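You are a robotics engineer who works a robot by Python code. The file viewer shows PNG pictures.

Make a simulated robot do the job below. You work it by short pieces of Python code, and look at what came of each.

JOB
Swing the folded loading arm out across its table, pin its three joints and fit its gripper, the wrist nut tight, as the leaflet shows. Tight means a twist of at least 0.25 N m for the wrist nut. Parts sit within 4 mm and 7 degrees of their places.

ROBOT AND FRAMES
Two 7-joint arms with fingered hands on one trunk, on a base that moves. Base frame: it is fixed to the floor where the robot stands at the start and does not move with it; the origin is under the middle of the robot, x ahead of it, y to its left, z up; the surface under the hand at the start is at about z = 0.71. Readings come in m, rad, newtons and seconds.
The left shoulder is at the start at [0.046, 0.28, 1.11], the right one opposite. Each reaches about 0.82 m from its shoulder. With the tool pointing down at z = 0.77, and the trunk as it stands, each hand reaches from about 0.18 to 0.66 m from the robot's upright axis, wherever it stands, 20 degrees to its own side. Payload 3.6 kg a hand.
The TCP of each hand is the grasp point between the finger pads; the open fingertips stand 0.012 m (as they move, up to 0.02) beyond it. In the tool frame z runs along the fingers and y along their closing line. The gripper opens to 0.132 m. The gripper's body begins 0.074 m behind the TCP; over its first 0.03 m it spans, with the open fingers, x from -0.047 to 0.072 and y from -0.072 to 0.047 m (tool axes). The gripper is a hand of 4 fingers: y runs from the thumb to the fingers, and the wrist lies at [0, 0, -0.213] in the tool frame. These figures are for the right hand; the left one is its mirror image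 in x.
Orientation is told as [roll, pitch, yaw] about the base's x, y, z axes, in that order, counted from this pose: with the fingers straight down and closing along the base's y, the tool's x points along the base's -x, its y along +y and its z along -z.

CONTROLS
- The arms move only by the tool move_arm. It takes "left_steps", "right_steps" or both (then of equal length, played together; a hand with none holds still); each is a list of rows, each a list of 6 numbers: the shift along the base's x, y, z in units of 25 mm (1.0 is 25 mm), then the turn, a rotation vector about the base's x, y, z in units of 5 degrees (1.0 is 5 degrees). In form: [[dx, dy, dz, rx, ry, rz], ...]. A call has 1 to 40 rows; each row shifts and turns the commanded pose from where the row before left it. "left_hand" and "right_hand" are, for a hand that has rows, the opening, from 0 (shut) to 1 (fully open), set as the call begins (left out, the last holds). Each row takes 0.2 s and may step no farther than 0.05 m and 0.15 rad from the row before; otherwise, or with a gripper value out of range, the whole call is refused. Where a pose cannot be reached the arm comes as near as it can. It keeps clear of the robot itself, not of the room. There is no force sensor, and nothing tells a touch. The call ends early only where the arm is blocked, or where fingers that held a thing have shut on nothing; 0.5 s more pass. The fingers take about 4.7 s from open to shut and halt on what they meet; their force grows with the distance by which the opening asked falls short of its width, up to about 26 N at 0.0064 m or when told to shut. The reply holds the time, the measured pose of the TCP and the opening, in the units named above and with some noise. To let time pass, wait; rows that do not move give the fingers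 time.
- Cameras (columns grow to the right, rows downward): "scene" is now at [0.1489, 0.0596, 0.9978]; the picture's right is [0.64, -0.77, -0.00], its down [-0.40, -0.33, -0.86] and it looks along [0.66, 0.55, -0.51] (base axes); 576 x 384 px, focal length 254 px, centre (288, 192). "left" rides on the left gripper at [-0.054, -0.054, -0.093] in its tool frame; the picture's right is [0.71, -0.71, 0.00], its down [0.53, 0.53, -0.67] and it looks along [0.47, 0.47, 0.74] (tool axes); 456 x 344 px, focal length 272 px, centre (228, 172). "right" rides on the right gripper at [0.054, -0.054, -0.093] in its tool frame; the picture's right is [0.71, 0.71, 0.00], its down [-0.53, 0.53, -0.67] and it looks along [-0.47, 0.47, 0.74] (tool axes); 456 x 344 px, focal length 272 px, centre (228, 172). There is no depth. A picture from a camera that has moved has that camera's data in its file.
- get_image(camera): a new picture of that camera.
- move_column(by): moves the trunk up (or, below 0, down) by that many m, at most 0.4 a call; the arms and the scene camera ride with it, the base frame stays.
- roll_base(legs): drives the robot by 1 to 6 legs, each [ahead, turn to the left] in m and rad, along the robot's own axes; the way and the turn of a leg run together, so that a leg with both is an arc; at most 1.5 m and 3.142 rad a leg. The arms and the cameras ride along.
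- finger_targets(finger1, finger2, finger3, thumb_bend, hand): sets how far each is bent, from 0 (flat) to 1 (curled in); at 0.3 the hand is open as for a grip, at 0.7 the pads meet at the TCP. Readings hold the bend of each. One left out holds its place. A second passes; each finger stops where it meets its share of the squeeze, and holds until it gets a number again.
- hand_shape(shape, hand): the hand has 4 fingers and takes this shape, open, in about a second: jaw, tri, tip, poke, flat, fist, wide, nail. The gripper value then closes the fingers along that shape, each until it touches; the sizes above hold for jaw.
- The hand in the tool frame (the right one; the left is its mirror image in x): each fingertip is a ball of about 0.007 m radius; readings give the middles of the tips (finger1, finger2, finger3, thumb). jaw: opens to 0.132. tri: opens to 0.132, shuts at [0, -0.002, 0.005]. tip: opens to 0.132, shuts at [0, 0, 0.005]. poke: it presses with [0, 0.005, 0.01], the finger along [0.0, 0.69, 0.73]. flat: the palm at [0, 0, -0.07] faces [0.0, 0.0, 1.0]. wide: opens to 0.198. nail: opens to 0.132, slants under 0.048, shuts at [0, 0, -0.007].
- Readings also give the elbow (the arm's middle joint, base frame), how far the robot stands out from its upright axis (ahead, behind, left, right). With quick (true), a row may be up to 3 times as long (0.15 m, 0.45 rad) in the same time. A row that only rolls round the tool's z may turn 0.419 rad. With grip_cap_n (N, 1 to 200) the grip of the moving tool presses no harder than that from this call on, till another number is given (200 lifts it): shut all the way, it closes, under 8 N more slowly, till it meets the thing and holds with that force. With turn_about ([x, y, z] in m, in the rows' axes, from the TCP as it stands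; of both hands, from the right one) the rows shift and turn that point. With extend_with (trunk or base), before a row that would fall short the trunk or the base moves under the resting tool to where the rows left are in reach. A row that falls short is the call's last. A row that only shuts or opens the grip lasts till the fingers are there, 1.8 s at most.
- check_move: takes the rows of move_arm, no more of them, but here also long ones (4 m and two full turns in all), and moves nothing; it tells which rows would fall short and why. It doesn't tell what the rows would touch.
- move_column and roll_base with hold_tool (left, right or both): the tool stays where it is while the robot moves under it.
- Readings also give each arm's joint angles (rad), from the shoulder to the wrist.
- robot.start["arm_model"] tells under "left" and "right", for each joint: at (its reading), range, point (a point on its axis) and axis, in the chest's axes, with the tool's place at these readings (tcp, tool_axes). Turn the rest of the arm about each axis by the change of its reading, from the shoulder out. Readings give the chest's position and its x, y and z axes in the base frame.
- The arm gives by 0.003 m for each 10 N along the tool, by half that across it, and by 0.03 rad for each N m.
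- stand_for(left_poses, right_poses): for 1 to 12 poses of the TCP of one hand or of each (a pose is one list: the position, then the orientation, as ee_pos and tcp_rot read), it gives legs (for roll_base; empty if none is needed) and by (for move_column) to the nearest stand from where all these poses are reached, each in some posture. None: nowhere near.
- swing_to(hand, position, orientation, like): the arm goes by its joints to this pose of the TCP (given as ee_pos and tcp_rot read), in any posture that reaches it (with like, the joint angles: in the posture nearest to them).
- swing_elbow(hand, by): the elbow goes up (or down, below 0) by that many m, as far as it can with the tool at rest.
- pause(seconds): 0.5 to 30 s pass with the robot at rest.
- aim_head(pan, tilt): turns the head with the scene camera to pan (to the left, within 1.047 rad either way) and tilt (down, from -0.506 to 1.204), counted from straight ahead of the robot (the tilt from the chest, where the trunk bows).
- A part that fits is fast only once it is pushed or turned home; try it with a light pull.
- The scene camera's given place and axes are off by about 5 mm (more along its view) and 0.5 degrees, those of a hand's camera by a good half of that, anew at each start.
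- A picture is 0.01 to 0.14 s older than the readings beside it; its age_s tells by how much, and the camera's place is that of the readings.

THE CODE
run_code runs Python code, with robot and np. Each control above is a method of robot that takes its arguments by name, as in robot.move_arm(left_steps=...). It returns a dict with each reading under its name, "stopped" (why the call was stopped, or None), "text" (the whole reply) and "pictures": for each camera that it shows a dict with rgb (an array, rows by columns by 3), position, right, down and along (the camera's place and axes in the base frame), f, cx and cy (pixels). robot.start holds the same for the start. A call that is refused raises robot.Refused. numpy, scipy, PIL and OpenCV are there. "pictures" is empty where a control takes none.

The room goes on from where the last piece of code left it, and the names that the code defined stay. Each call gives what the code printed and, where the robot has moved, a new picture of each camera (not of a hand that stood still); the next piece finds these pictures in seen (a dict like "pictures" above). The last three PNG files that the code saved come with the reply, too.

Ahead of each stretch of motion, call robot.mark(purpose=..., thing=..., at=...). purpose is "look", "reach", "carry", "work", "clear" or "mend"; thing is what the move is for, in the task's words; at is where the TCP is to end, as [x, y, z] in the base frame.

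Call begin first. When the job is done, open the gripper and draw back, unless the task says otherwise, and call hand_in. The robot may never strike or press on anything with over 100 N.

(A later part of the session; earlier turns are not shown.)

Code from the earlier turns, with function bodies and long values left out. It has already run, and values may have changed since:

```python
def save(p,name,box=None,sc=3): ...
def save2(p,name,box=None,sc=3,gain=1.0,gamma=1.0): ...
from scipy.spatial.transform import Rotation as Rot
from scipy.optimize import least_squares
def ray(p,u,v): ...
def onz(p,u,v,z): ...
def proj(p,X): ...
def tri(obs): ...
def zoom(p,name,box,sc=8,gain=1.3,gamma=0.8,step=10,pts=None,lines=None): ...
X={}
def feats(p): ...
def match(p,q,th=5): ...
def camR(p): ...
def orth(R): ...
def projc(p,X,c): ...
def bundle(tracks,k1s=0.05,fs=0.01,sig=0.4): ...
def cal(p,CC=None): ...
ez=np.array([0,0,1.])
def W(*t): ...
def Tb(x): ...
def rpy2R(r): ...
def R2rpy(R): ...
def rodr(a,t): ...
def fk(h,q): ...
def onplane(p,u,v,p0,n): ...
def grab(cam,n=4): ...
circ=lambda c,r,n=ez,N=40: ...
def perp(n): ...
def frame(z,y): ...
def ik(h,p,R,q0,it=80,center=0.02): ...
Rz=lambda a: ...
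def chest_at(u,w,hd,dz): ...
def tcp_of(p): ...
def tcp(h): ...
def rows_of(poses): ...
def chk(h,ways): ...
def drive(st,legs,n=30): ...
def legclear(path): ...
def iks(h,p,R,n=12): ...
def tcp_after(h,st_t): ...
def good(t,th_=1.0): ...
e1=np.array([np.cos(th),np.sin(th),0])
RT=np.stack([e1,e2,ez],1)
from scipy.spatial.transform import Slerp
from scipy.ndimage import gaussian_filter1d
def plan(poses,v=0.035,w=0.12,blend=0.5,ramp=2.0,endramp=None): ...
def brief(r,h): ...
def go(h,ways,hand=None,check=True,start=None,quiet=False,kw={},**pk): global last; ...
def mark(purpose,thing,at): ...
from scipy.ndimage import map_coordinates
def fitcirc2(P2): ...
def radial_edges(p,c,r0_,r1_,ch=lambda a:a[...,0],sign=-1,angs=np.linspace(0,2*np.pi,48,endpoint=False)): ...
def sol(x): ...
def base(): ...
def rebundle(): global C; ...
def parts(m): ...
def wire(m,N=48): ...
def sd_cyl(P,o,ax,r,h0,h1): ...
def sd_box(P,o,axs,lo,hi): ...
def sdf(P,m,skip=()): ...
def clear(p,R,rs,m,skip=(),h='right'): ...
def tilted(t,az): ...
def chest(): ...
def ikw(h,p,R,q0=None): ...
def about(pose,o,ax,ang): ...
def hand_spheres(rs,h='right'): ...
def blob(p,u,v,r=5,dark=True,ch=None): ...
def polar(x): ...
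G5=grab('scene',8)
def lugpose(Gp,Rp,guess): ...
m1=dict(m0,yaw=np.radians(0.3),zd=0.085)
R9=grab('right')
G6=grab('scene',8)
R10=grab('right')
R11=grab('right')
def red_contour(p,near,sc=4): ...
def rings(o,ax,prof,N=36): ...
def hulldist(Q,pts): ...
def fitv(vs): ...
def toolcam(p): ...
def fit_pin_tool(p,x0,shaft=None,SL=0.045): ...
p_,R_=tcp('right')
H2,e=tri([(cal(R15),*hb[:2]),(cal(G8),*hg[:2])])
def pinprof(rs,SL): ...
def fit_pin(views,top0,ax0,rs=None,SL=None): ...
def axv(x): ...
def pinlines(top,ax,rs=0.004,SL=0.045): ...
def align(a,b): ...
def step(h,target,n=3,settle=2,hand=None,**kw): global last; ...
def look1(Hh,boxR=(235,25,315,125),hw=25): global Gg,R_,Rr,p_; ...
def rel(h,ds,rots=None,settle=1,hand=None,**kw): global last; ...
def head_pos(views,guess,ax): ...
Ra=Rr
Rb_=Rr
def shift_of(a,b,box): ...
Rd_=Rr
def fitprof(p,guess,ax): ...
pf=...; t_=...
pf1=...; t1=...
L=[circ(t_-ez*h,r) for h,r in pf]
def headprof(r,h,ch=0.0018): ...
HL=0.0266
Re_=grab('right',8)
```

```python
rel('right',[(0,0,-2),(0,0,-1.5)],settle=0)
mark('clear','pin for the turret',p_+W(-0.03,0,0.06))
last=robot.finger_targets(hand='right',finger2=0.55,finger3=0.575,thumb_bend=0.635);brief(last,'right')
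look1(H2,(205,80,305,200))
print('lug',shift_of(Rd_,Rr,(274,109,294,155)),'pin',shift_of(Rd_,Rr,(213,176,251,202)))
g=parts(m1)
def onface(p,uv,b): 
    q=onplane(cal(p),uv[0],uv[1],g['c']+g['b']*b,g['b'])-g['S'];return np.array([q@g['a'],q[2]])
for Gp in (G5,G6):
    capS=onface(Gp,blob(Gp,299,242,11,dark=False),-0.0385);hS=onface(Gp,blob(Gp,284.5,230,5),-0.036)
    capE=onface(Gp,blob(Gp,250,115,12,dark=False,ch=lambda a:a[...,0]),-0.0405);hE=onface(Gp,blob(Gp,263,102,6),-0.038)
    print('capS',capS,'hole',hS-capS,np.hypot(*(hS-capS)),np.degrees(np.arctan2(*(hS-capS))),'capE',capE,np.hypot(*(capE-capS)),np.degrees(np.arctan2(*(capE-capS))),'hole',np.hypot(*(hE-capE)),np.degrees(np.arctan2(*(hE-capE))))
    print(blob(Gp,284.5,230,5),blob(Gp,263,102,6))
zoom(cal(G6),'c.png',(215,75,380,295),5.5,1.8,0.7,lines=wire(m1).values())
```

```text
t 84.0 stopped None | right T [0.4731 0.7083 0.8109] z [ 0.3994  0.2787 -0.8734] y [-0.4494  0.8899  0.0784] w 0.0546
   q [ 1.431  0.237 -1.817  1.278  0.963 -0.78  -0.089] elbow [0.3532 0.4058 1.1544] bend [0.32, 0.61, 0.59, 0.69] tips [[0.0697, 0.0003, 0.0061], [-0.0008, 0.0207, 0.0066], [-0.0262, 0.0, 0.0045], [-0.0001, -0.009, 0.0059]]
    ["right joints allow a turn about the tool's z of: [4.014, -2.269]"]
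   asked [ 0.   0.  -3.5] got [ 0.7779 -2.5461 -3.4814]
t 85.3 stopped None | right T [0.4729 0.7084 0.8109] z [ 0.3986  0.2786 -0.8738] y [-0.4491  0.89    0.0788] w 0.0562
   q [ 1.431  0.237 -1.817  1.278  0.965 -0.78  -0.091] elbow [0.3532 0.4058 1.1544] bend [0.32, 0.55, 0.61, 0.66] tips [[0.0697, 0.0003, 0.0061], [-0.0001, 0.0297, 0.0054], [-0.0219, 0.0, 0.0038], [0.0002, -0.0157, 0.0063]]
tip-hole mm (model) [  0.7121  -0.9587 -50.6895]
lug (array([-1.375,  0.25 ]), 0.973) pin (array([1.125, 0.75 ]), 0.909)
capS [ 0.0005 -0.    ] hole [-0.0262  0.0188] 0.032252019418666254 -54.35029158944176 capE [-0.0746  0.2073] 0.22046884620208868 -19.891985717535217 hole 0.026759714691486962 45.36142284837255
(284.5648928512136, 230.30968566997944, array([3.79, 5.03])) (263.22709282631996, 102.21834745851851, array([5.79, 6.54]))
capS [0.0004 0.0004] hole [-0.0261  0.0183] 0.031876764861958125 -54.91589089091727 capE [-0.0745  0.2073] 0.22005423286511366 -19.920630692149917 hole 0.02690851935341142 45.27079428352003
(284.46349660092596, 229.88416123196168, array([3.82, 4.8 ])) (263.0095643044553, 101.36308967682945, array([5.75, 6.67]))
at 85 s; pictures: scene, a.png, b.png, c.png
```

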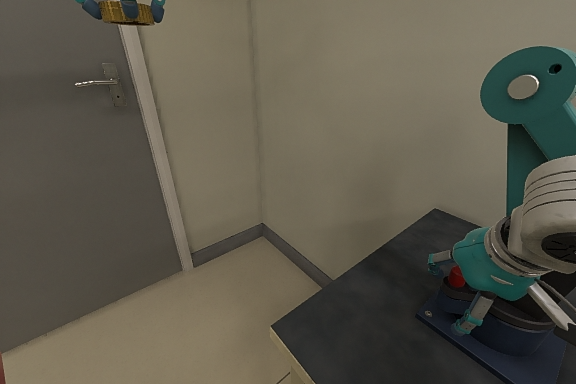

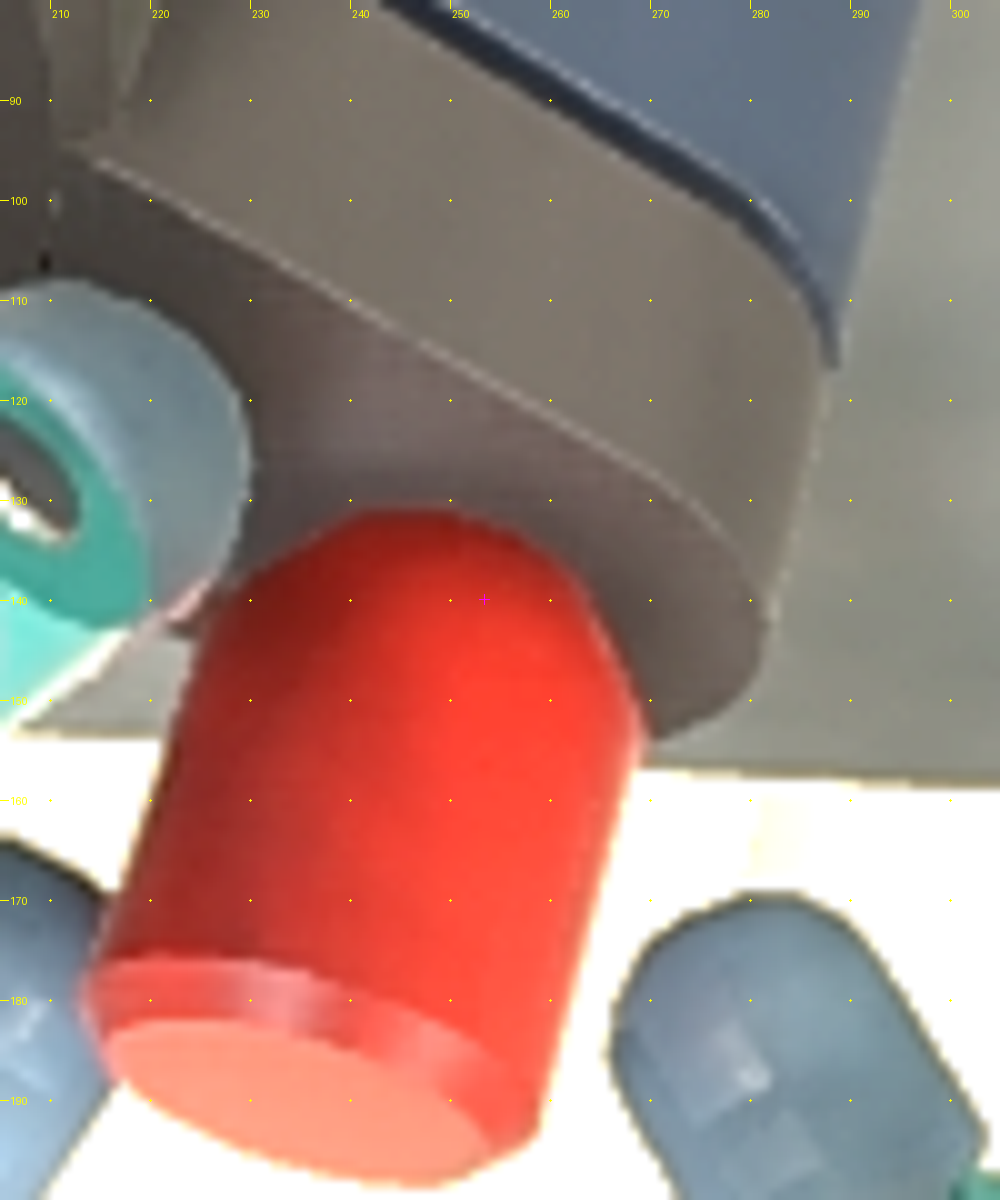

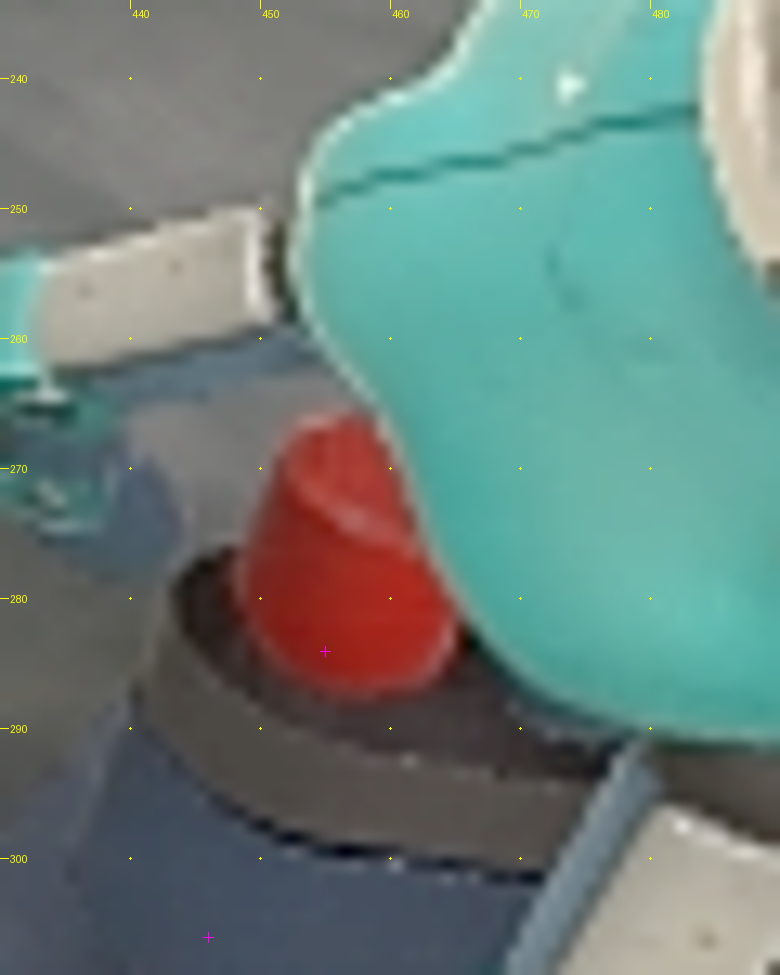

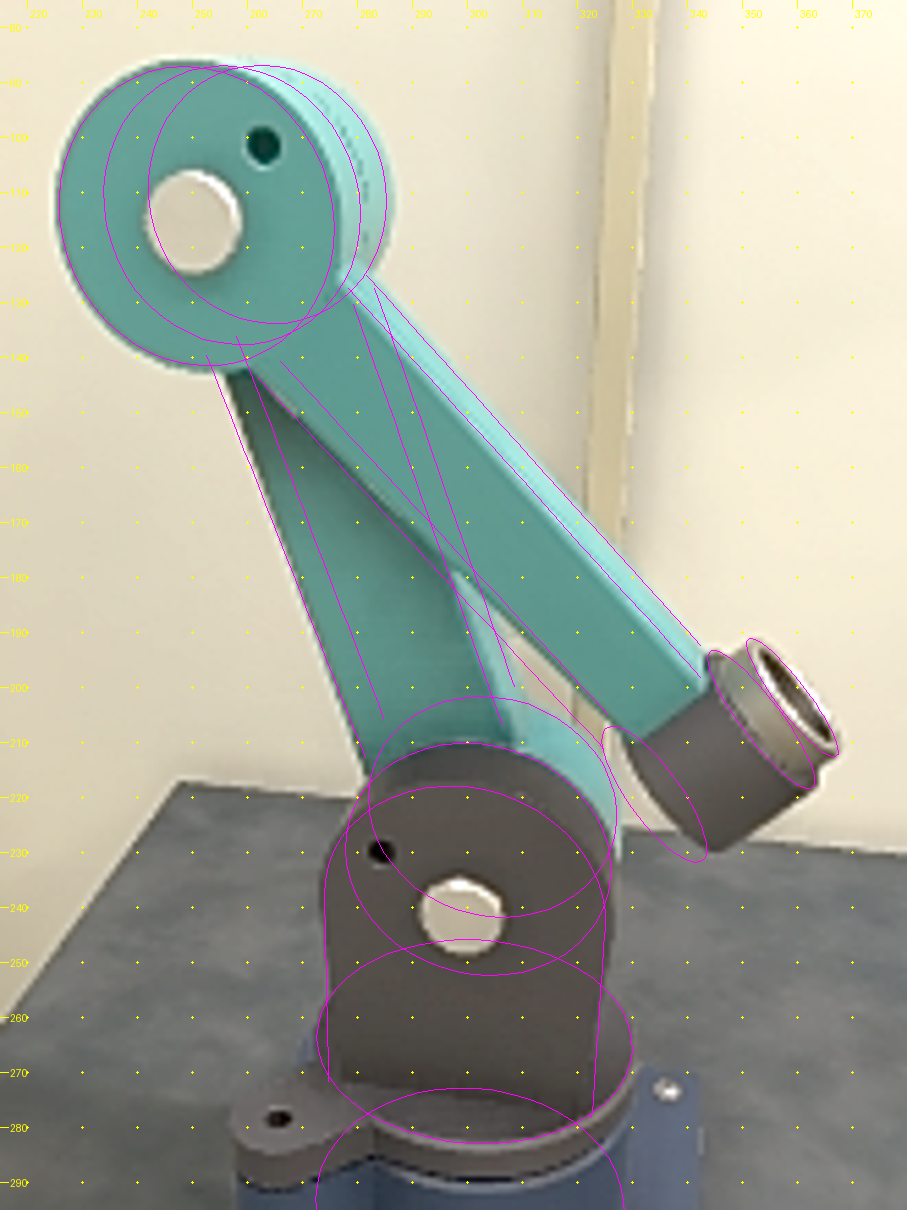

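```python
m1.update(Re=0.0393,Rs=0.0455,fa=np.radians(-45.3));g=parts(m1)
Rf=RT@frame((1,0,0),(0,1,0))
phub=g['E']+g['b']*(-0.029)
p_,R_=tcp('right')
w1=[(p_+W(0,0.002,0.025),R_),(p_+W(-0.02,0.006,0.055),R_)]
go('right',w1,v=0.018,blend=0.4,ramp=2,endramp=1)
Rr=grab('right')
mark('reach','elbow of the loading arm',phub)
ways=[(W(0.41,0.725,0.95),tilted(60,10)),(phub-e1*0.06,Rf)]
ps=plan([tcp('right')]+ways,v=0.035,blend=1)
print(min(clear(p,R,(0.065,)*4,m1)[0] for p,R in ps[2:]))
print(chk('right',ways+[(phub,Rf)]+[about((phub,Rf),g['S'],g['b'],np.radians(a)) for a in range(10,61,10)]))
go('right',ways,hand=0.82,v=0.03,blend=1,ramp=1.5)
last=robot.aim_head(pan=0.0,tilt=0.4)
R16=grab('right');G9=grab('scene')
zoom(cal(R16),'a.png',(60,0,420,260),3.5,1.2,lines=wire(m1).values())
zoom(cal(G9),'b.png',(235,200,345,320),8,2,0.7)
```

```text
t 86.8 stopped None | right T [0.453  0.7144 0.8646] z [ 0.3962  0.2823 -0.8737] y [-0.4489  0.8896  0.0838] w 0.0567
   q [ 1.541  0.298 -1.778  1.457  1.002 -0.874 -0.019] elbow [0.3623 0.4006 1.192 ] bend [0.32, 0.55, 0.57, 0.63] tips [[0.0697, 0.0003, 0.0061], [-0.0001, 0.0304, 0.0049], [-0.0293, 0.0, 0.005], [0.0002, -0.018, 0.006]]
    ["right joints allow a turn about the tool's z of: [4.014, -2.269]"]
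   rows 5 err mm [ 0.0328 -0.0663 -1.3525] deg [0.2434 0.1555 0.0014]
(0.0136, 'cheek', 3)
every row is in reach
right fingertips at the last pose, as now bent (base frame): [[0.369, 0.677, 1.003], [0.378, 0.634, 1.065], [0.387, 0.594, 1.053], [0.384, 0.61, 1.022]]
t 89.7 stopped None | right T [0.4413 0.7354 1.0751] z [ 1.     -0.0022  0.0021] y [ 0.0022  1.     -0.004 ] w 0.1066
   q [ 1.724 -0.01  -1.778  1.527  0.319 -1.977  0.579] elbow [0.3152 0.4985 1.2218] bend [0.37, 0.37, 0.38, 0.38] tips [[0.0605, -0.0003, 0.0055], [-0.0005, 0.0608, 0.005], [-0.059, -0.0002, 0.0065], [0.0002, -0.0611, 0.0051]]
    ["right joints allow a turn about the tool's z of: [3.316, 0.0]"]
   rows 12 err mm [-0.6168  0.4061 -0.1547] deg [-0.2289 -0.1202 -0.1256]
at 91 s; pictures: scene, right, a.png, b.png
```

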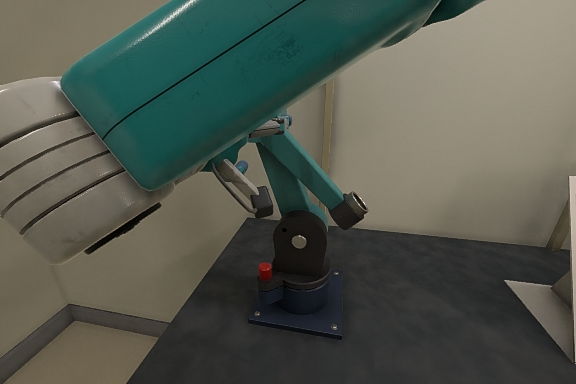

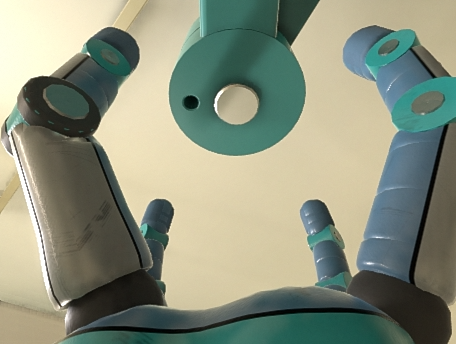

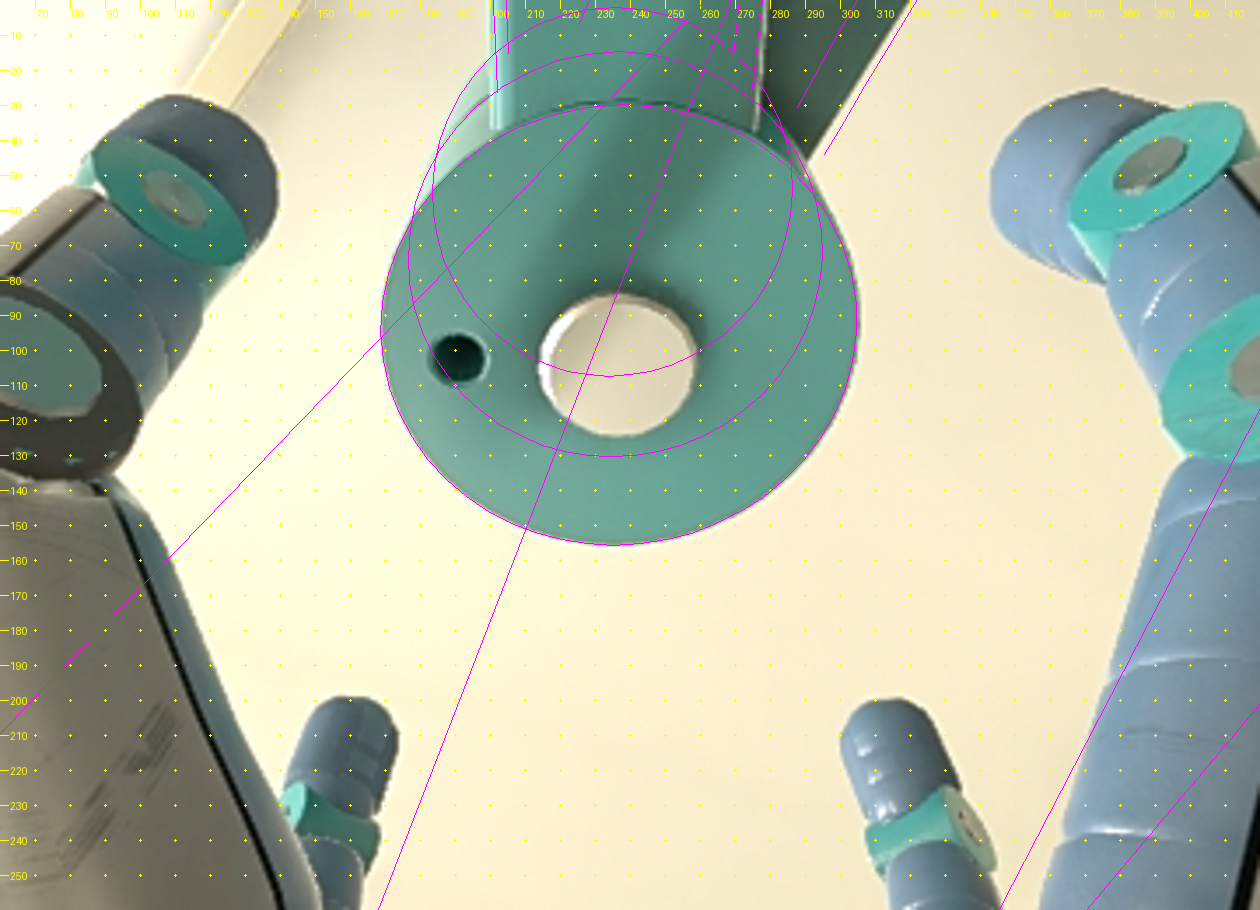

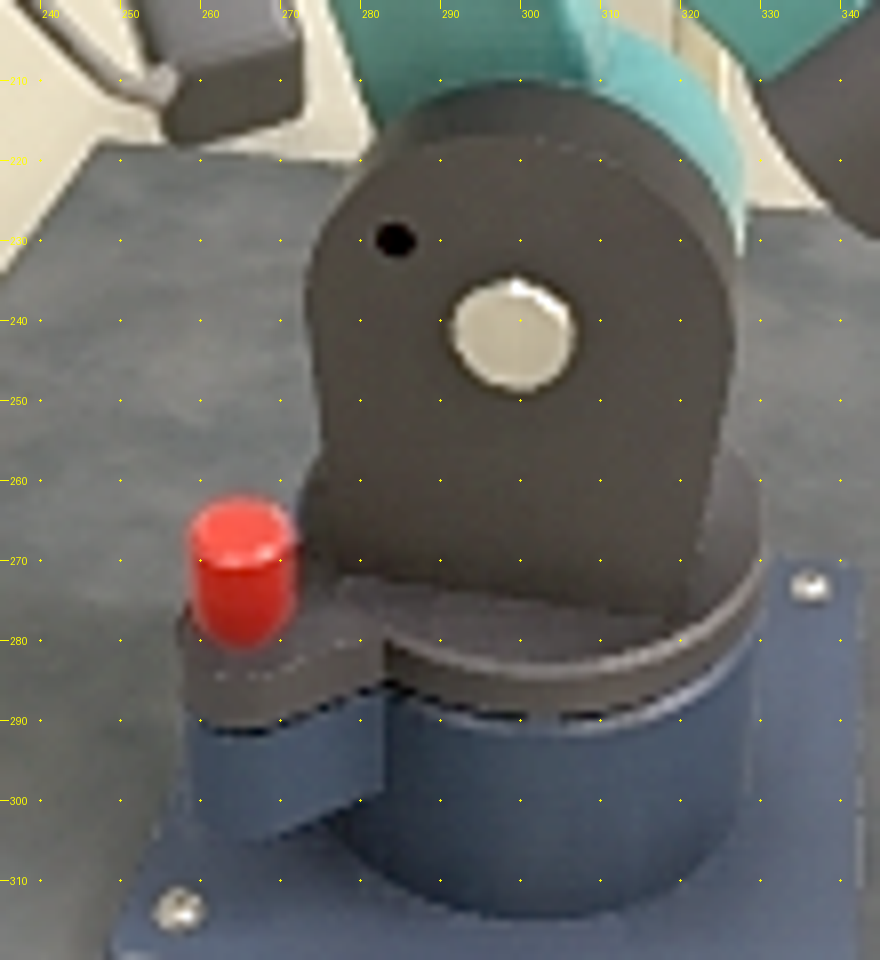

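```python
go('right',[(phub,Rf)],hand=0.75,v=0.025,start=(phub-e1*0.06,Rf))
last=robot.move_arm(right_steps=[[0]*6],right_hand=0.0,grip_cap_n=20);brief(last,'right')
R17=grab('right');G10=grab('scene')
assert 0.065<last['right_gripper_width']<0.082
grip1=(phub,Rf)
mark('work','upper arm of the loading arm',about(grip1,g['S'],g['b'],np.radians(55))[0])
go('right',[about(grip1,g['S'],g['b'],np.radians(a)) for a in np.linspace(2,50,25)],start=grip1,v=0.014,blend=0,ramp=3)
R18=grab('right');G11=grab('scene',8)
m2=dict(m1,sh=np.radians(30),fa=np.radians(-95.3))
zoom(cal(G11),'a.png',(250,100,430,320),5.5,1.8,0.7,lines=wire(m2).values())
```

```text
t 92.7 stopped None | right T [0.5011 0.7361 1.0753] z [ 1.     -0.005   0.0034] y [ 0.005   1.     -0.0053] w 0.0979
   q [ 1.703  0.04  -1.799  1.386  0.278 -1.796  0.543] elbow [0.3222 0.4872 1.2174] bend [0.4, 0.4, 0.4, 0.41] tips [[0.0559, 0.0002, 0.005], [-0.0006, 0.0555, 0.0053], [-0.0558, -0.0001, 0.0049], [0.0008, -0.0561, 0.0055]]
    ["right joints allow a turn about the tool's z of: [3.316, -0.349]"]
   rows 5 err mm [-0.7774  1.0458  0.097 ] deg [-0.3016 -0.1941 -0.2867]
t 94.8 stopped None | right T [0.5015 0.7357 1.0748] z [ 1.     -0.0036  0.0028] y [ 0.0036  1.     -0.005 ] w 0.0729
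   q [ 1.702  0.042 -1.801  1.388  0.278 -1.794  0.543] elbow [0.3222 0.4872 1.2174] bend [0.49, 0.47, 0.47, 0.48] tips [[0.0419, 0.0, 0.0046], [-0.0016, 0.0443, 0.0061], [-0.0448, 0.001, 0.0046], [0.0003, -0.0434, 0.0051]]
    ["right joints allow a turn about the tool's z of: [3.316, -0.349]"]
t 98.7 stopped None | right T [0.5035 0.5531 1.0599] z [ 1.      0.0012 -0.0004] y [-0.0005  0.6529  0.7575] w 0.0727
   q [ 1.44   0.586 -1.759  2.033 -0.106 -1.96   1.33 ] elbow [0.3714 0.3075 1.1897] bend [0.49, 0.47, 0.47, 0.48] tips [[0.0419, 0.0, 0.0046], [0.0007, 0.045, 0.0051], [-0.0448, 0.001, 0.0046], [-0.0001, -0.0424, 0.0056]]
    ["right joints allow a turn about the tool's z of: [2.967, -2.793]"]
   rows 17 err mm [0.5781 3.3283 0.862 ] deg [-0.7594 -0.2094 -0.0372]
at 99 s; pictures: scene, right, a.png
```

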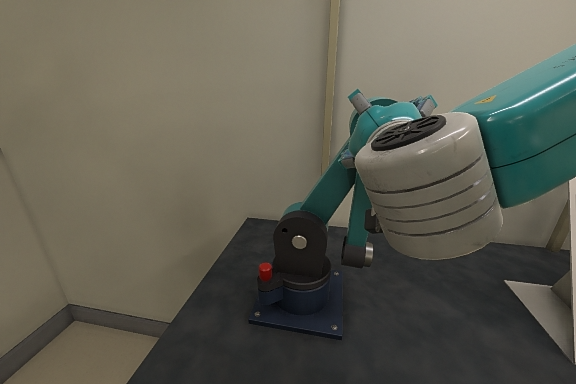

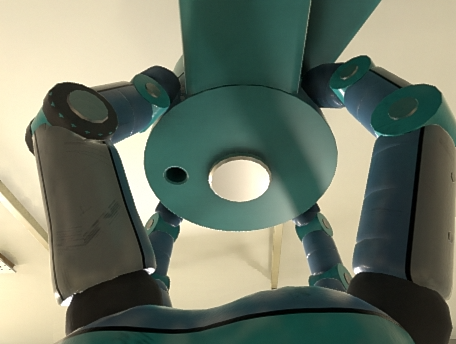

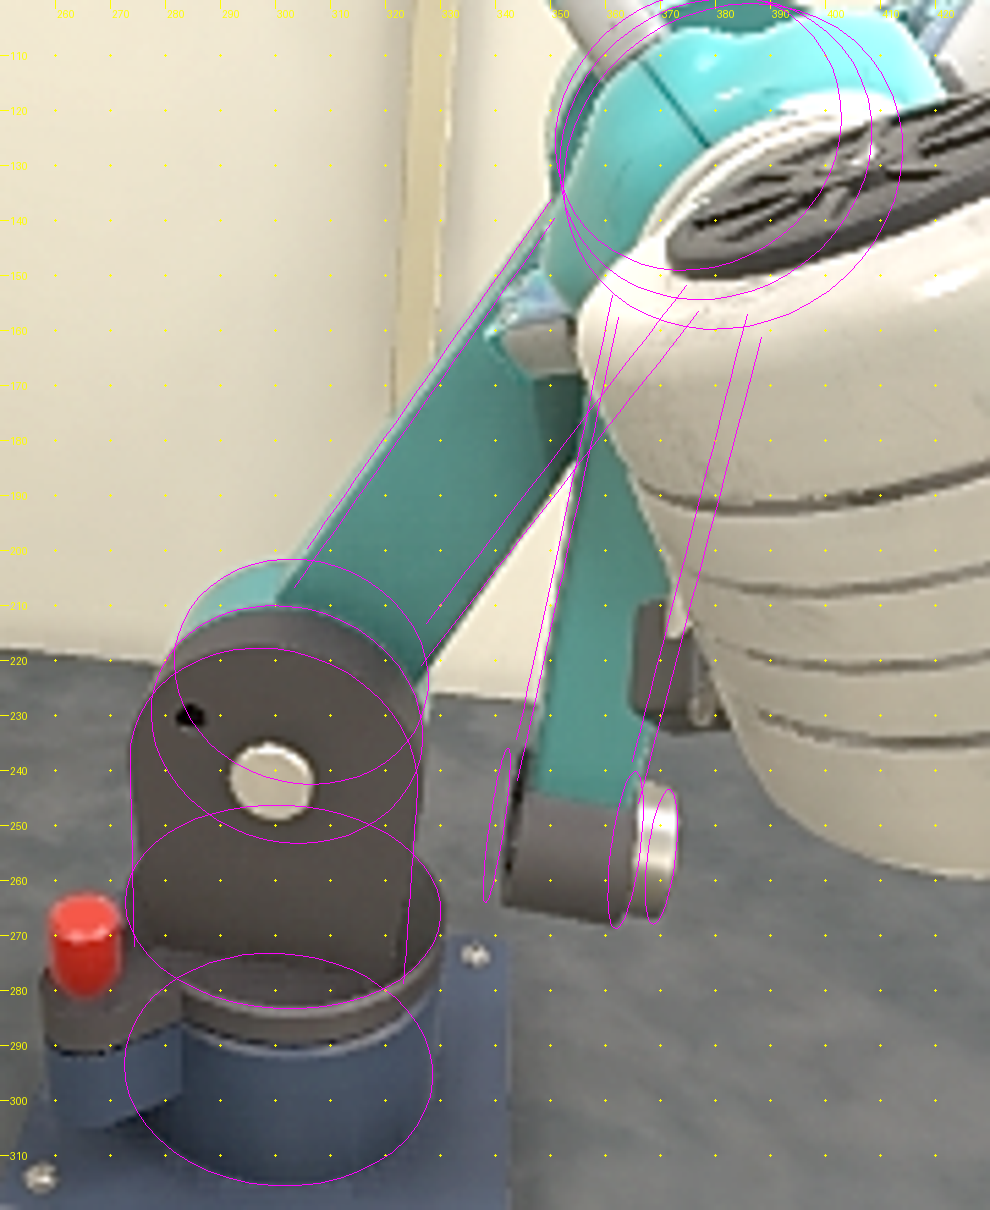

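```python
def edge_pts(p,P3,rng_=3.0,ch=lambda a:a[...,0]):
    q=proj(cal(p),P3);d=q[-1]-q[0];d/=np.linalg.norm(d);n=np.array([-d[1],d[0]]);gI=ch(p['rgb'].astype(float));ts=np.arange(-rng_,rng_,0.05);out=[]
    for x in q:
        pr=map_coordinates(gI,[x[1]+ts*n[1]-.5,x[0]+ts*n[0]-.5],order=3);k=np.argmax(np.abs(gaussian_filter1d(pr,10,order=1)))
        out.append(x+ts[k]*n)
    return np.array(out)
def linedist(p,A,B,pts):
    q=proj(cal(p),[A,B]);d=q[1]-q[0];d/=np.linalg.norm(d);return (pts-q[0])@np.array([-d[1],d[0]])
def upper_angle(p,m,specs):
    def ends(m_,k,sg,t0,t1,wu):
        g_=parts(m_);return [g_['S']+g_['b']*m_[k]+sg*g_['nu']*wu+g_['du']*t for t in np.linspace(t0,t1,25)]
    E_=[edge_pts(p,ends(m,*s_,m['wu'])) for s_ in specs]
    def f(x):
        m_=dict(m,sh=np.radians(x[0]));return np.concatenate([linedist(p,*np.array(ends(m_,*s_,x[1]/1000))[[0,-1]],e) for s_,e in zip(specs,E_)])
    r_=least_squares(f,[np.degrees(m['sh']),24],loss='soft_l1',f_scale=0.2);return r_.x,np.std(r_.fun)
print('ref',upper_angle(G6,m1,[('bu0',-1,0.06,0.17),('bu1',1,0.05,0.085)]))
sp=[('bu1',-1,0.05,0.16),('bu0',1,0.05,0.115)]
a_,e=upper_angle(G11,m2,sp);print(a_,e)
hubR=lambda p:fitcirc2(np.array([onface(p,uv,-0.0405) for uv in radial_edges(p,(239,179),18,36)]))[0]
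h0,h1=hubR(R17),hubR(R18);print(h0,h1,np.degrees(np.arctan2(h0[0],h0[1])),np.degrees(np.arctan2(h1[0],h1[1])))
need=35-a_[0];assert 4<need<7.5
go('right',[about(grip1,g['S'],g['b'],np.radians(50+a)) for a in [need/2,need]],start=about(grip1,g['S'],g['b'],np.radians(50)),v=0.007,blend=0,ramp=2)
R19=grab('right');G12=grab('scene',10)
m2=dict(m1,sh=np.radians(35),fa=np.radians(-99.8))
print(upper_angle(G12,m2,[('bu1',-1,0.05,0.16),('bu0',1,0.05,0.11)]),'cap',onface(G12,blob(G12,299,242,11,dark=False),-0.0385))
h1=hubR(R19);print(np.degrees(np.arctan2(h1[0],h1[1])))
zoom(cal(G12),'a.png',(250,100,430,320),5.5,1.8,0.7,lines=wire(m2).values())
```

```text
ref (array([-19.0658,  25.422 ]), np.float64(0.845156330610116))
[30.7612 23.4287] 0.7327764409164423
[-0.0775  0.2085  0.0132] [0.1071 0.1945 0.0124] -20.404229214602886 28.84055759139506
t 100.2 stopped None | right T [0.5022 0.5403 1.0518] z [ 1.      0.004  -0.0009] y [-0.0016  0.5955  0.8033] w 0.0727
   q [ 1.4    0.621 -1.759  2.058 -0.154 -1.953  1.393] elbow [0.3695 0.2913 1.1808] bend [0.49, 0.47, 0.47, 0.48] tips [[0.0419, 0.0, 0.0046], [0.0007, 0.045, 0.0051], [-0.0438, -0.0005, 0.0043], [-0.0001, -0.0424, 0.0056]]
    ["right joints allow a turn about the tool's z of: [2.793, -2.967]"]
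   rows 5 err mm [-0.8027  4.2703  1.4413] deg [-0.7871 -0.1949  0.104 ]
(array([35.1821, 23.0075]), np.float64(1.1769192838002511)) cap [0.0005 0.0002]
32.67163145928644
at 100 s; pictures: scene, right, a.png
```

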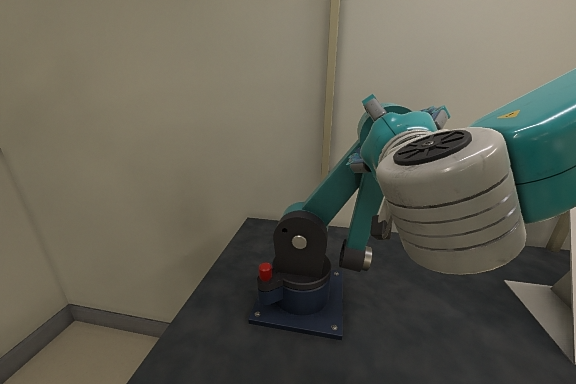

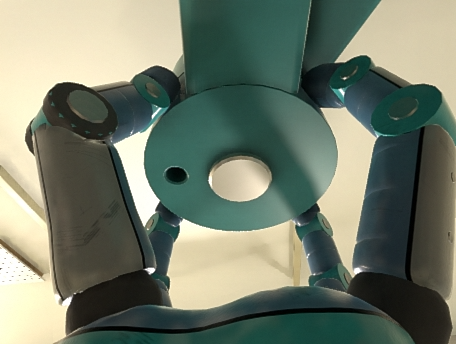

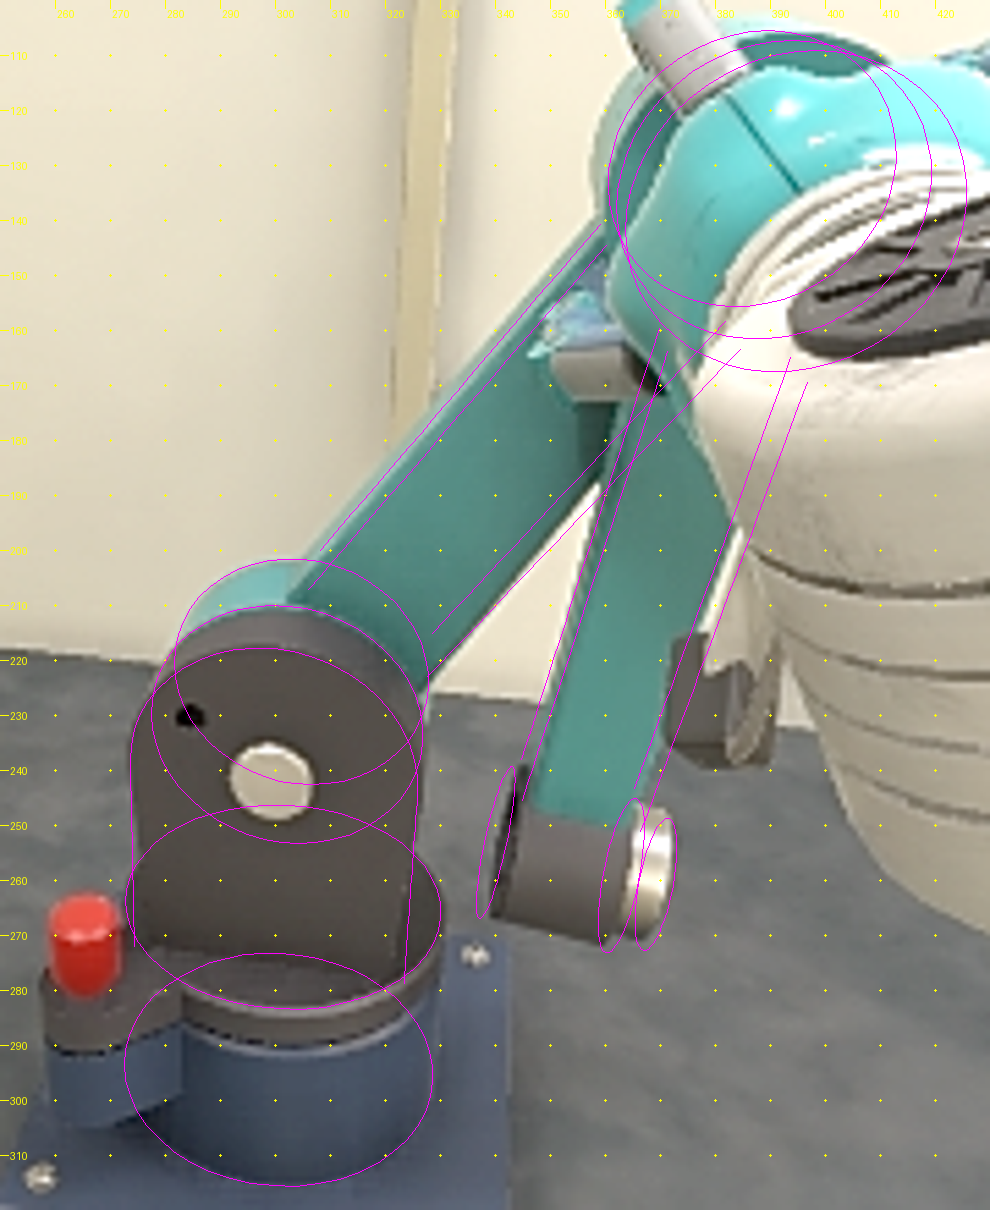

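```python
ang1=50+need
go('right',[about(grip1,g['S'],g['b'],np.radians(ang1+1.8))],start=about(grip1,g['S'],g['b'],np.radians(ang1)),v=0.005,blend=0,ramp=1.5);ang1+=1.8
R19=grab('right');G13=grab('scene',10)
h1=hubR(R19);print(np.degrees(np.arctan2(h1[0],h1[1])))
def edge_pts(p,P3,rng_=4.0,ch=lambda a:a[...,0]-a[...,1]):
    q=proj(cal(p),P3);d=q[-1]-q[0];d/=np.linalg.norm(d);n=np.array([-d[1],d[0]]);gI=ch(p['rgb'].astype(float));ts=np.arange(-rng_,rng_,0.05);out=[]
    for x in q:
        pr=map_coordinates(gI,[x[1]+ts*n[1]-.5,x[0]+ts*n[0]-.5],order=3);k=np.argmax(np.abs(gaussian_filter1d(pr,14,order=1)))
        out.append(x+ts[k]*n)
    return np.array(out)
print('ref',upper_angle(G6,m1,[('bu0',-1,0.06,0.17),('bu1',1,0.05,0.075)]))
for Gp,a in [(G11,29.3),(G12,33.2),(G13,35)]:print(upper_angle(Gp,dict(m2,sh=np.radians(a)),[('bu1',-1,0.05,0.16),('bu0',1,0.05,0.10)]))
zoom(cal(G13),'a.png',(270,95,430,240),7.5,1.5,0.7,lines=wire(m2).values())
```

```text
t 101.2 stopped None | right T [0.5022 0.5333 1.0486] z [ 1.      0.0058 -0.0023] y [-0.0014  0.5709  0.821 ] w 0.0727
   q [ 1.382  0.637 -1.759  2.066 -0.178 -1.946  1.422] elbow [0.369  0.2856 1.1783] bend [0.48, 0.47, 0.47, 0.48] tips [[0.0419, 0.0, 0.0046], [0.0007, 0.045, 0.0051], [-0.0438, -0.0005, 0.0043], [-0.0001, -0.0424, 0.0056]]
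    ["right joints allow a turn about the tool's z of: [2.793, -2.967]"]
   rows 3 err mm [-0.7556  2.9857  2.2109] deg [-0.8479 -0.1213  0.2032]
34.68302242953145
ref (array([-18.9046,  25.2411]), np.float64(0.5417069063670226))
(array([29.8803, 24.5103]), np.float64(0.3895636141978116))
(array([33.9104, 24.7146]), np.float64(0.42316212315598717))
(array([35.8493, 24.879 ]), np.float64(0.41533862205848676))
at 101 s; pictures: scene, right, a.png
```

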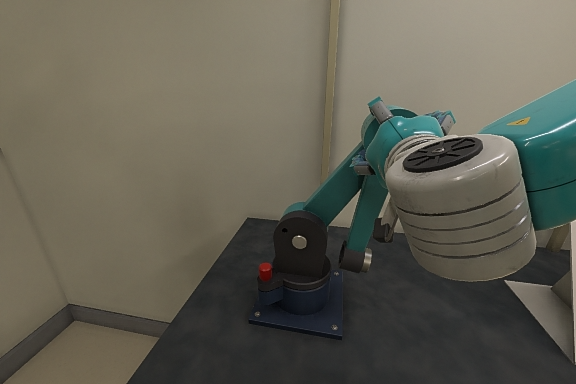

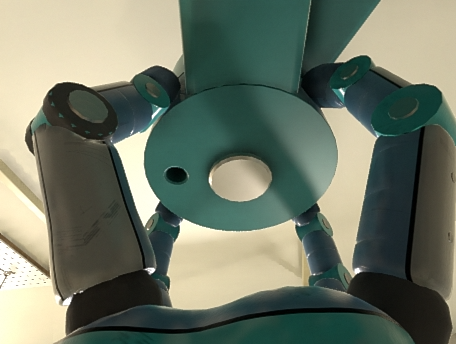

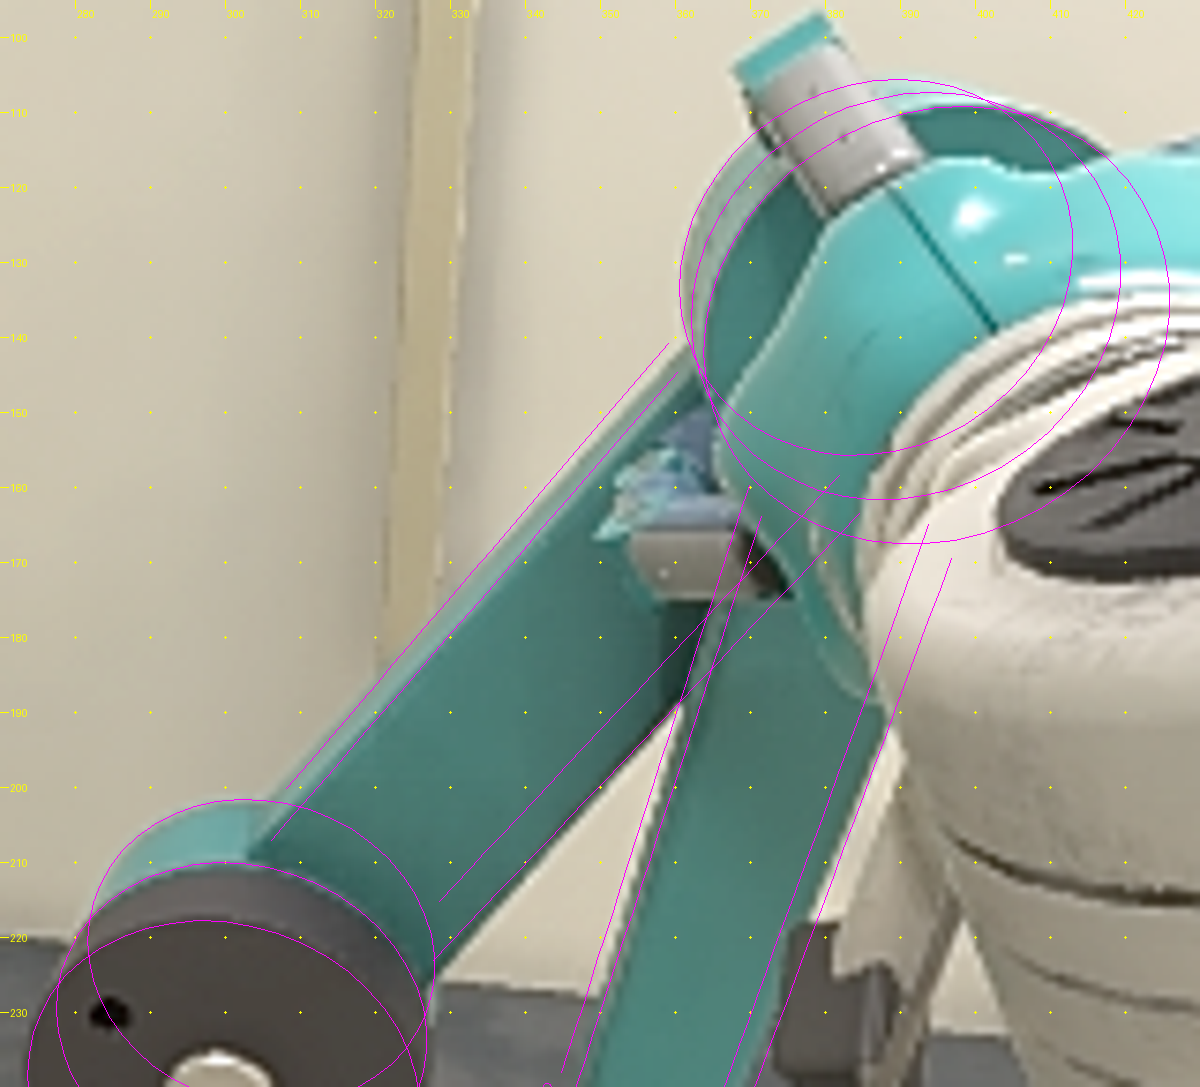

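```python
cur=about(grip1,g['S'],g['b'],np.radians(ang1))
mark('clear','elbow of the loading arm',cur[0]-e1*0.05)
last=robot.move_arm(right_steps=[[0]*6],right_hand=0.72);brief(last,'right')
G14=grab('scene',10);print(upper_angle(G14,m2,[('bu1',-1,0.05,0.16),('bu0',1,0.05,0.10)]))
assert abs(upper_angle(G14,m2,[('bu1',-1,0.05,0.16),('bu0',1,0.05,0.10)])[0][0]-35.8)<0.7
Rp2=tilted(0,-45);pp2=X['pin2'].copy();pp2[2]=0.7825
mark('reach','pin for the shoulder',pp2)
mid=Slerp([0,1],Rot.from_matrix([cur[1],Rp2]))
ways=[(cur[0]-e1*0.05,cur[1]),(W(0.41,0.34,0.96),mid(0.55).as_matrix()),(pp2+W(0,0.015,0.1),Rp2),(pp2+[0,0,0.04],Rp2)]
ps=plan([cur]+ways,v=0.04,w=0.13,blend=0.7)
print([clear(p,R,(0.055,)*4,m2)[0][:2] for p,R in ps])
assert min(clear(p,R,(0.055,)*4,m2)[0][0] for p,R in ps)>0.001
def run(h,ps,hand=None,**kw):
    global last
    rows=rows_of(ps);t=robot.check_move(**{h+'_steps':rows})['text']
    if not t.startswith('every row'): raise RuntimeError(t)
    a={h+'_steps':rows};a.update(kw)
    if hand is not None:a[h+'_hand']=float(hand)
    last=robot.move_arm(**a);brief(last,h);p,R=tcp(h);print('   rows',len(rows),'err mm',Tb(p-ps[-1][0])*1000,'deg',Tb(np.degrees(Rot.from_matrix(R@ps[-1][1].T).as_rotvec())))
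go('right',ways[:1],start=cur,v=0.03,ramp=1.5,endramp=1)
go('right',ways[1:],start=ways[0],hand=0.3,v=0.04,w=0.13,blend=0.7,ramp=1.5)
R20=grab('right');G15=grab('scene',10)
hp=head_pos([R20],W(0.3915,0.1641,0.789),-ez);print(Tb(hp))
zoom(cal(R20),'a.png',(130,20,350,200),5,1.0,1.0,lines=[circ(W(0.3915,0.1641,0.789)-ez*h,r) for h,r in headprof(0.0102,HL)])
```

```text
t 102.8 stopped None | right T [0.5031 0.53   1.0467] z [ 1.      0.0026 -0.0055] y [0.0031 0.5632 0.8263] w 0.0942
   q [ 1.377  0.642 -1.759  2.068 -0.178 -1.946  1.429] elbow [0.3707 0.2806 1.1749] bend [0.41, 0.41, 0.42, 0.41] tips [[0.0541, -0.0002, 0.0053], [-0.0004, 0.0552, 0.0049], [-0.0545, -0.0006, 0.0054], [0.0, -0.0539, 0.0053]]
    ["right joints allow a turn about the tool's z of: [2.793, -2.967]"]
(array([35.7774, 24.8469]), np.float64(0.4354502946270311))
[(0.004, 'elbow'), (0.0034, 'elbow'), (0.0123, 'elbow'), (0.0265, 'elbow'), (0.0299, 'elbow'), (0.0326, 'elbow'), (0.0482, 'elbow'), (0.073, 'elbow'), (0.0977, 'elbow'), (0.1256, 'elbow'), (0.1505, 'rack'), (0.1391, 'rack'), (0.13, 'rack'), (0.121, 'rack'), (0.1091, 'rack'), (0.0848, 'rack'), (0.0584, 'rack'), (0.0491, 'rack')]
t 103.9 stopped None | right T [0.4537 0.53   1.0479] z [ 1.      0.0017 -0.0068] y [0.0046 0.5637 0.8259] w 0.0942
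   q [ 1.047  0.606 -1.473  2.196 -0.503 -2.009  1.04 ] elbow [0.3417 0.2599 1.0846] bend [0.41, 0.41, 0.42, 0.41] tips [[0.0541, -0.0002, 0.0053], [0.0, 0.0535, 0.0047], [-0.0545, -0.0006, 0.0054], [0.0, -0.0539, 0.0053]]
    ["right joints allow a turn about the tool's z of: [2.793, -4.014]"]
   rows 3 err mm [ 0.7185 -0.3384  1.4734] deg [-0.3523  0.1373 -0.034 ]
t 106.6 stopped None | right T [0.425  0.3994 0.9872] z [ 0.8362  0.04   -0.5469] y [0.4094 0.6181 0.6711] w 0.039
   q [-0.003 -0.07  -0.164  2.512 -0.305 -1.522 -0.51 ] elbow [0.0603 0.3366 0.8907] bend [0.58, 0.58, 0.58, 0.58] tips [[0.026, 0.0001, 0.0048], [-0.0005, 0.0263, 0.0047], [-0.026, -0.0001, 0.0051], [-0.0003, -0.0268, 0.0059]]
    ['right hand out of reach, approached as far as the arm can: row 6 (row 6: joint 4 at its end (1 is at the shoulder); short by 0.027 m and 0.105 rad)', "right joints allow a turn about the tool's z of: [0.175, -2.793]"]
   rows 15 err mm [ 33.4928 235.2251 164.6747] deg [  5.4611 -56.6034  -5.0845]
Traceback (most recent call last):
  File "code65", line 24, in <module>
    hp=head_pos([R20],W(0.3915,0.1641,0.789),-ez);print(Tb(hp))
  File "code54", line 3, in head_pos
    vs=[(cal(p),red_contour(p,proj(cal(p),guess+ax*0.013)[0])) for p in views]
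                ~~~~~~~~~~~^^^^^^^^^^^^^^^^^^^^^^^^^^^^^^^^^^
  File "code41", line 13, in red_contour
    cs_,_=cv2.findContours((lb==best[1]).astype(np.uint8),cv2.RETR_EXTERNAL,cv2.CHAIN_APPROX_NONE)
                                ~~~~^^^
TypeError: 'NoneType' object is not subscriptable
at 107 s; pictures: scene, right
```

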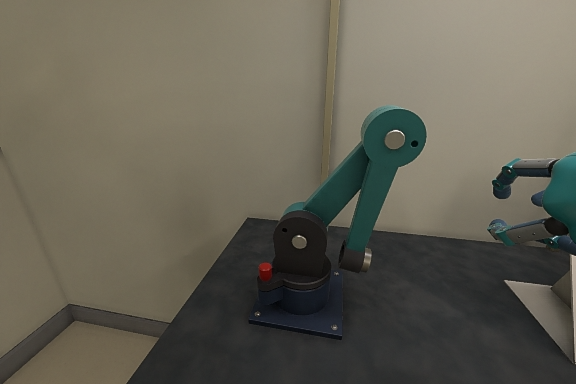

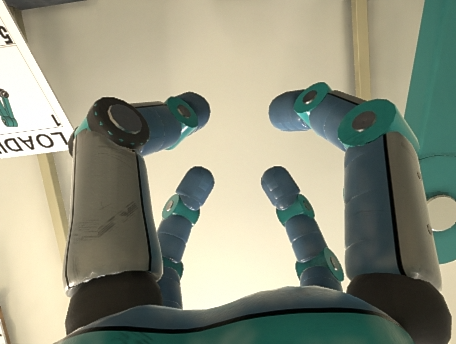

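```python
p_,R_=tcp('right');mid=Slerp([0,1],Rot.from_matrix([R_,Rp2]))
ways=[(W(0.43,0.30,0.89),mid(0.45).as_matrix()),(pp2+W(0,0.01,0.075),Rp2),(pp2+[0,0,0.04],Rp2)]
go('right',ways,v=0.035,w=0.12,blend=0.7,ramp=1.5)
R20=grab('right');G15=grab('scene',10)
capS=onface(G15,blob(G15,299,242,11,dark=False),-0.0385);capE=onface(G15,blob(G15,395,140,13,dark=False,ch=lambda a:a[...,0]),-0.0405);hE=onface(G15,blob(G15,415,144,6),-0.038)
print(capS,capE,np.hypot(*(capE-capS)),np.degrees(np.arctan2(*(capE-capS))),np.degrees(np.arctan2(*(hE-capE))))
hp=head_pos([R20],W(0.3915,0.1641,0.789),-ez);print(Tb(hp))
zoom(cal(R20),'a.png',(130,20,350,200),5,1.0,1.0,lines=[circ(W(0.3915,0.1641,0.789)-ez*h,r) for h,r in headprof(0.0102,HL)])
```

```text
t 109.3 stopped None | right T [0.3882 0.1662 0.8202] z [-0.0007 -0.0031 -1.    ] y [ 0.7048  0.7094 -0.0027] w 0.039
   q [ 0.012  0.728  0.14   1.848  0.757 -1.866 -0.497] elbow [0.1124 0.1046 0.9728] bend [0.58, 0.58, 0.58, 0.58] tips [[0.0266, 0.0002, 0.0045], [-0.0005, 0.0263, 0.0047], [-0.026, -0.0001, 0.0051], [-0.0003, -0.0268, 0.0059]]
    ["right joints allow a turn about the tool's z of: [3.665, -2.793]"]
   rows 11 err mm [-3.3013  2.1025 -2.2549] deg [-0.1766  0.041   0.1878]
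[0.0018 0.0083] [0.1272 0.1808] 0.21325811984499324 35.998109641431206 100.91882695593537
[0.3942 0.1635 0.7838]
at 109 s; pictures: scene, right, a.png
```

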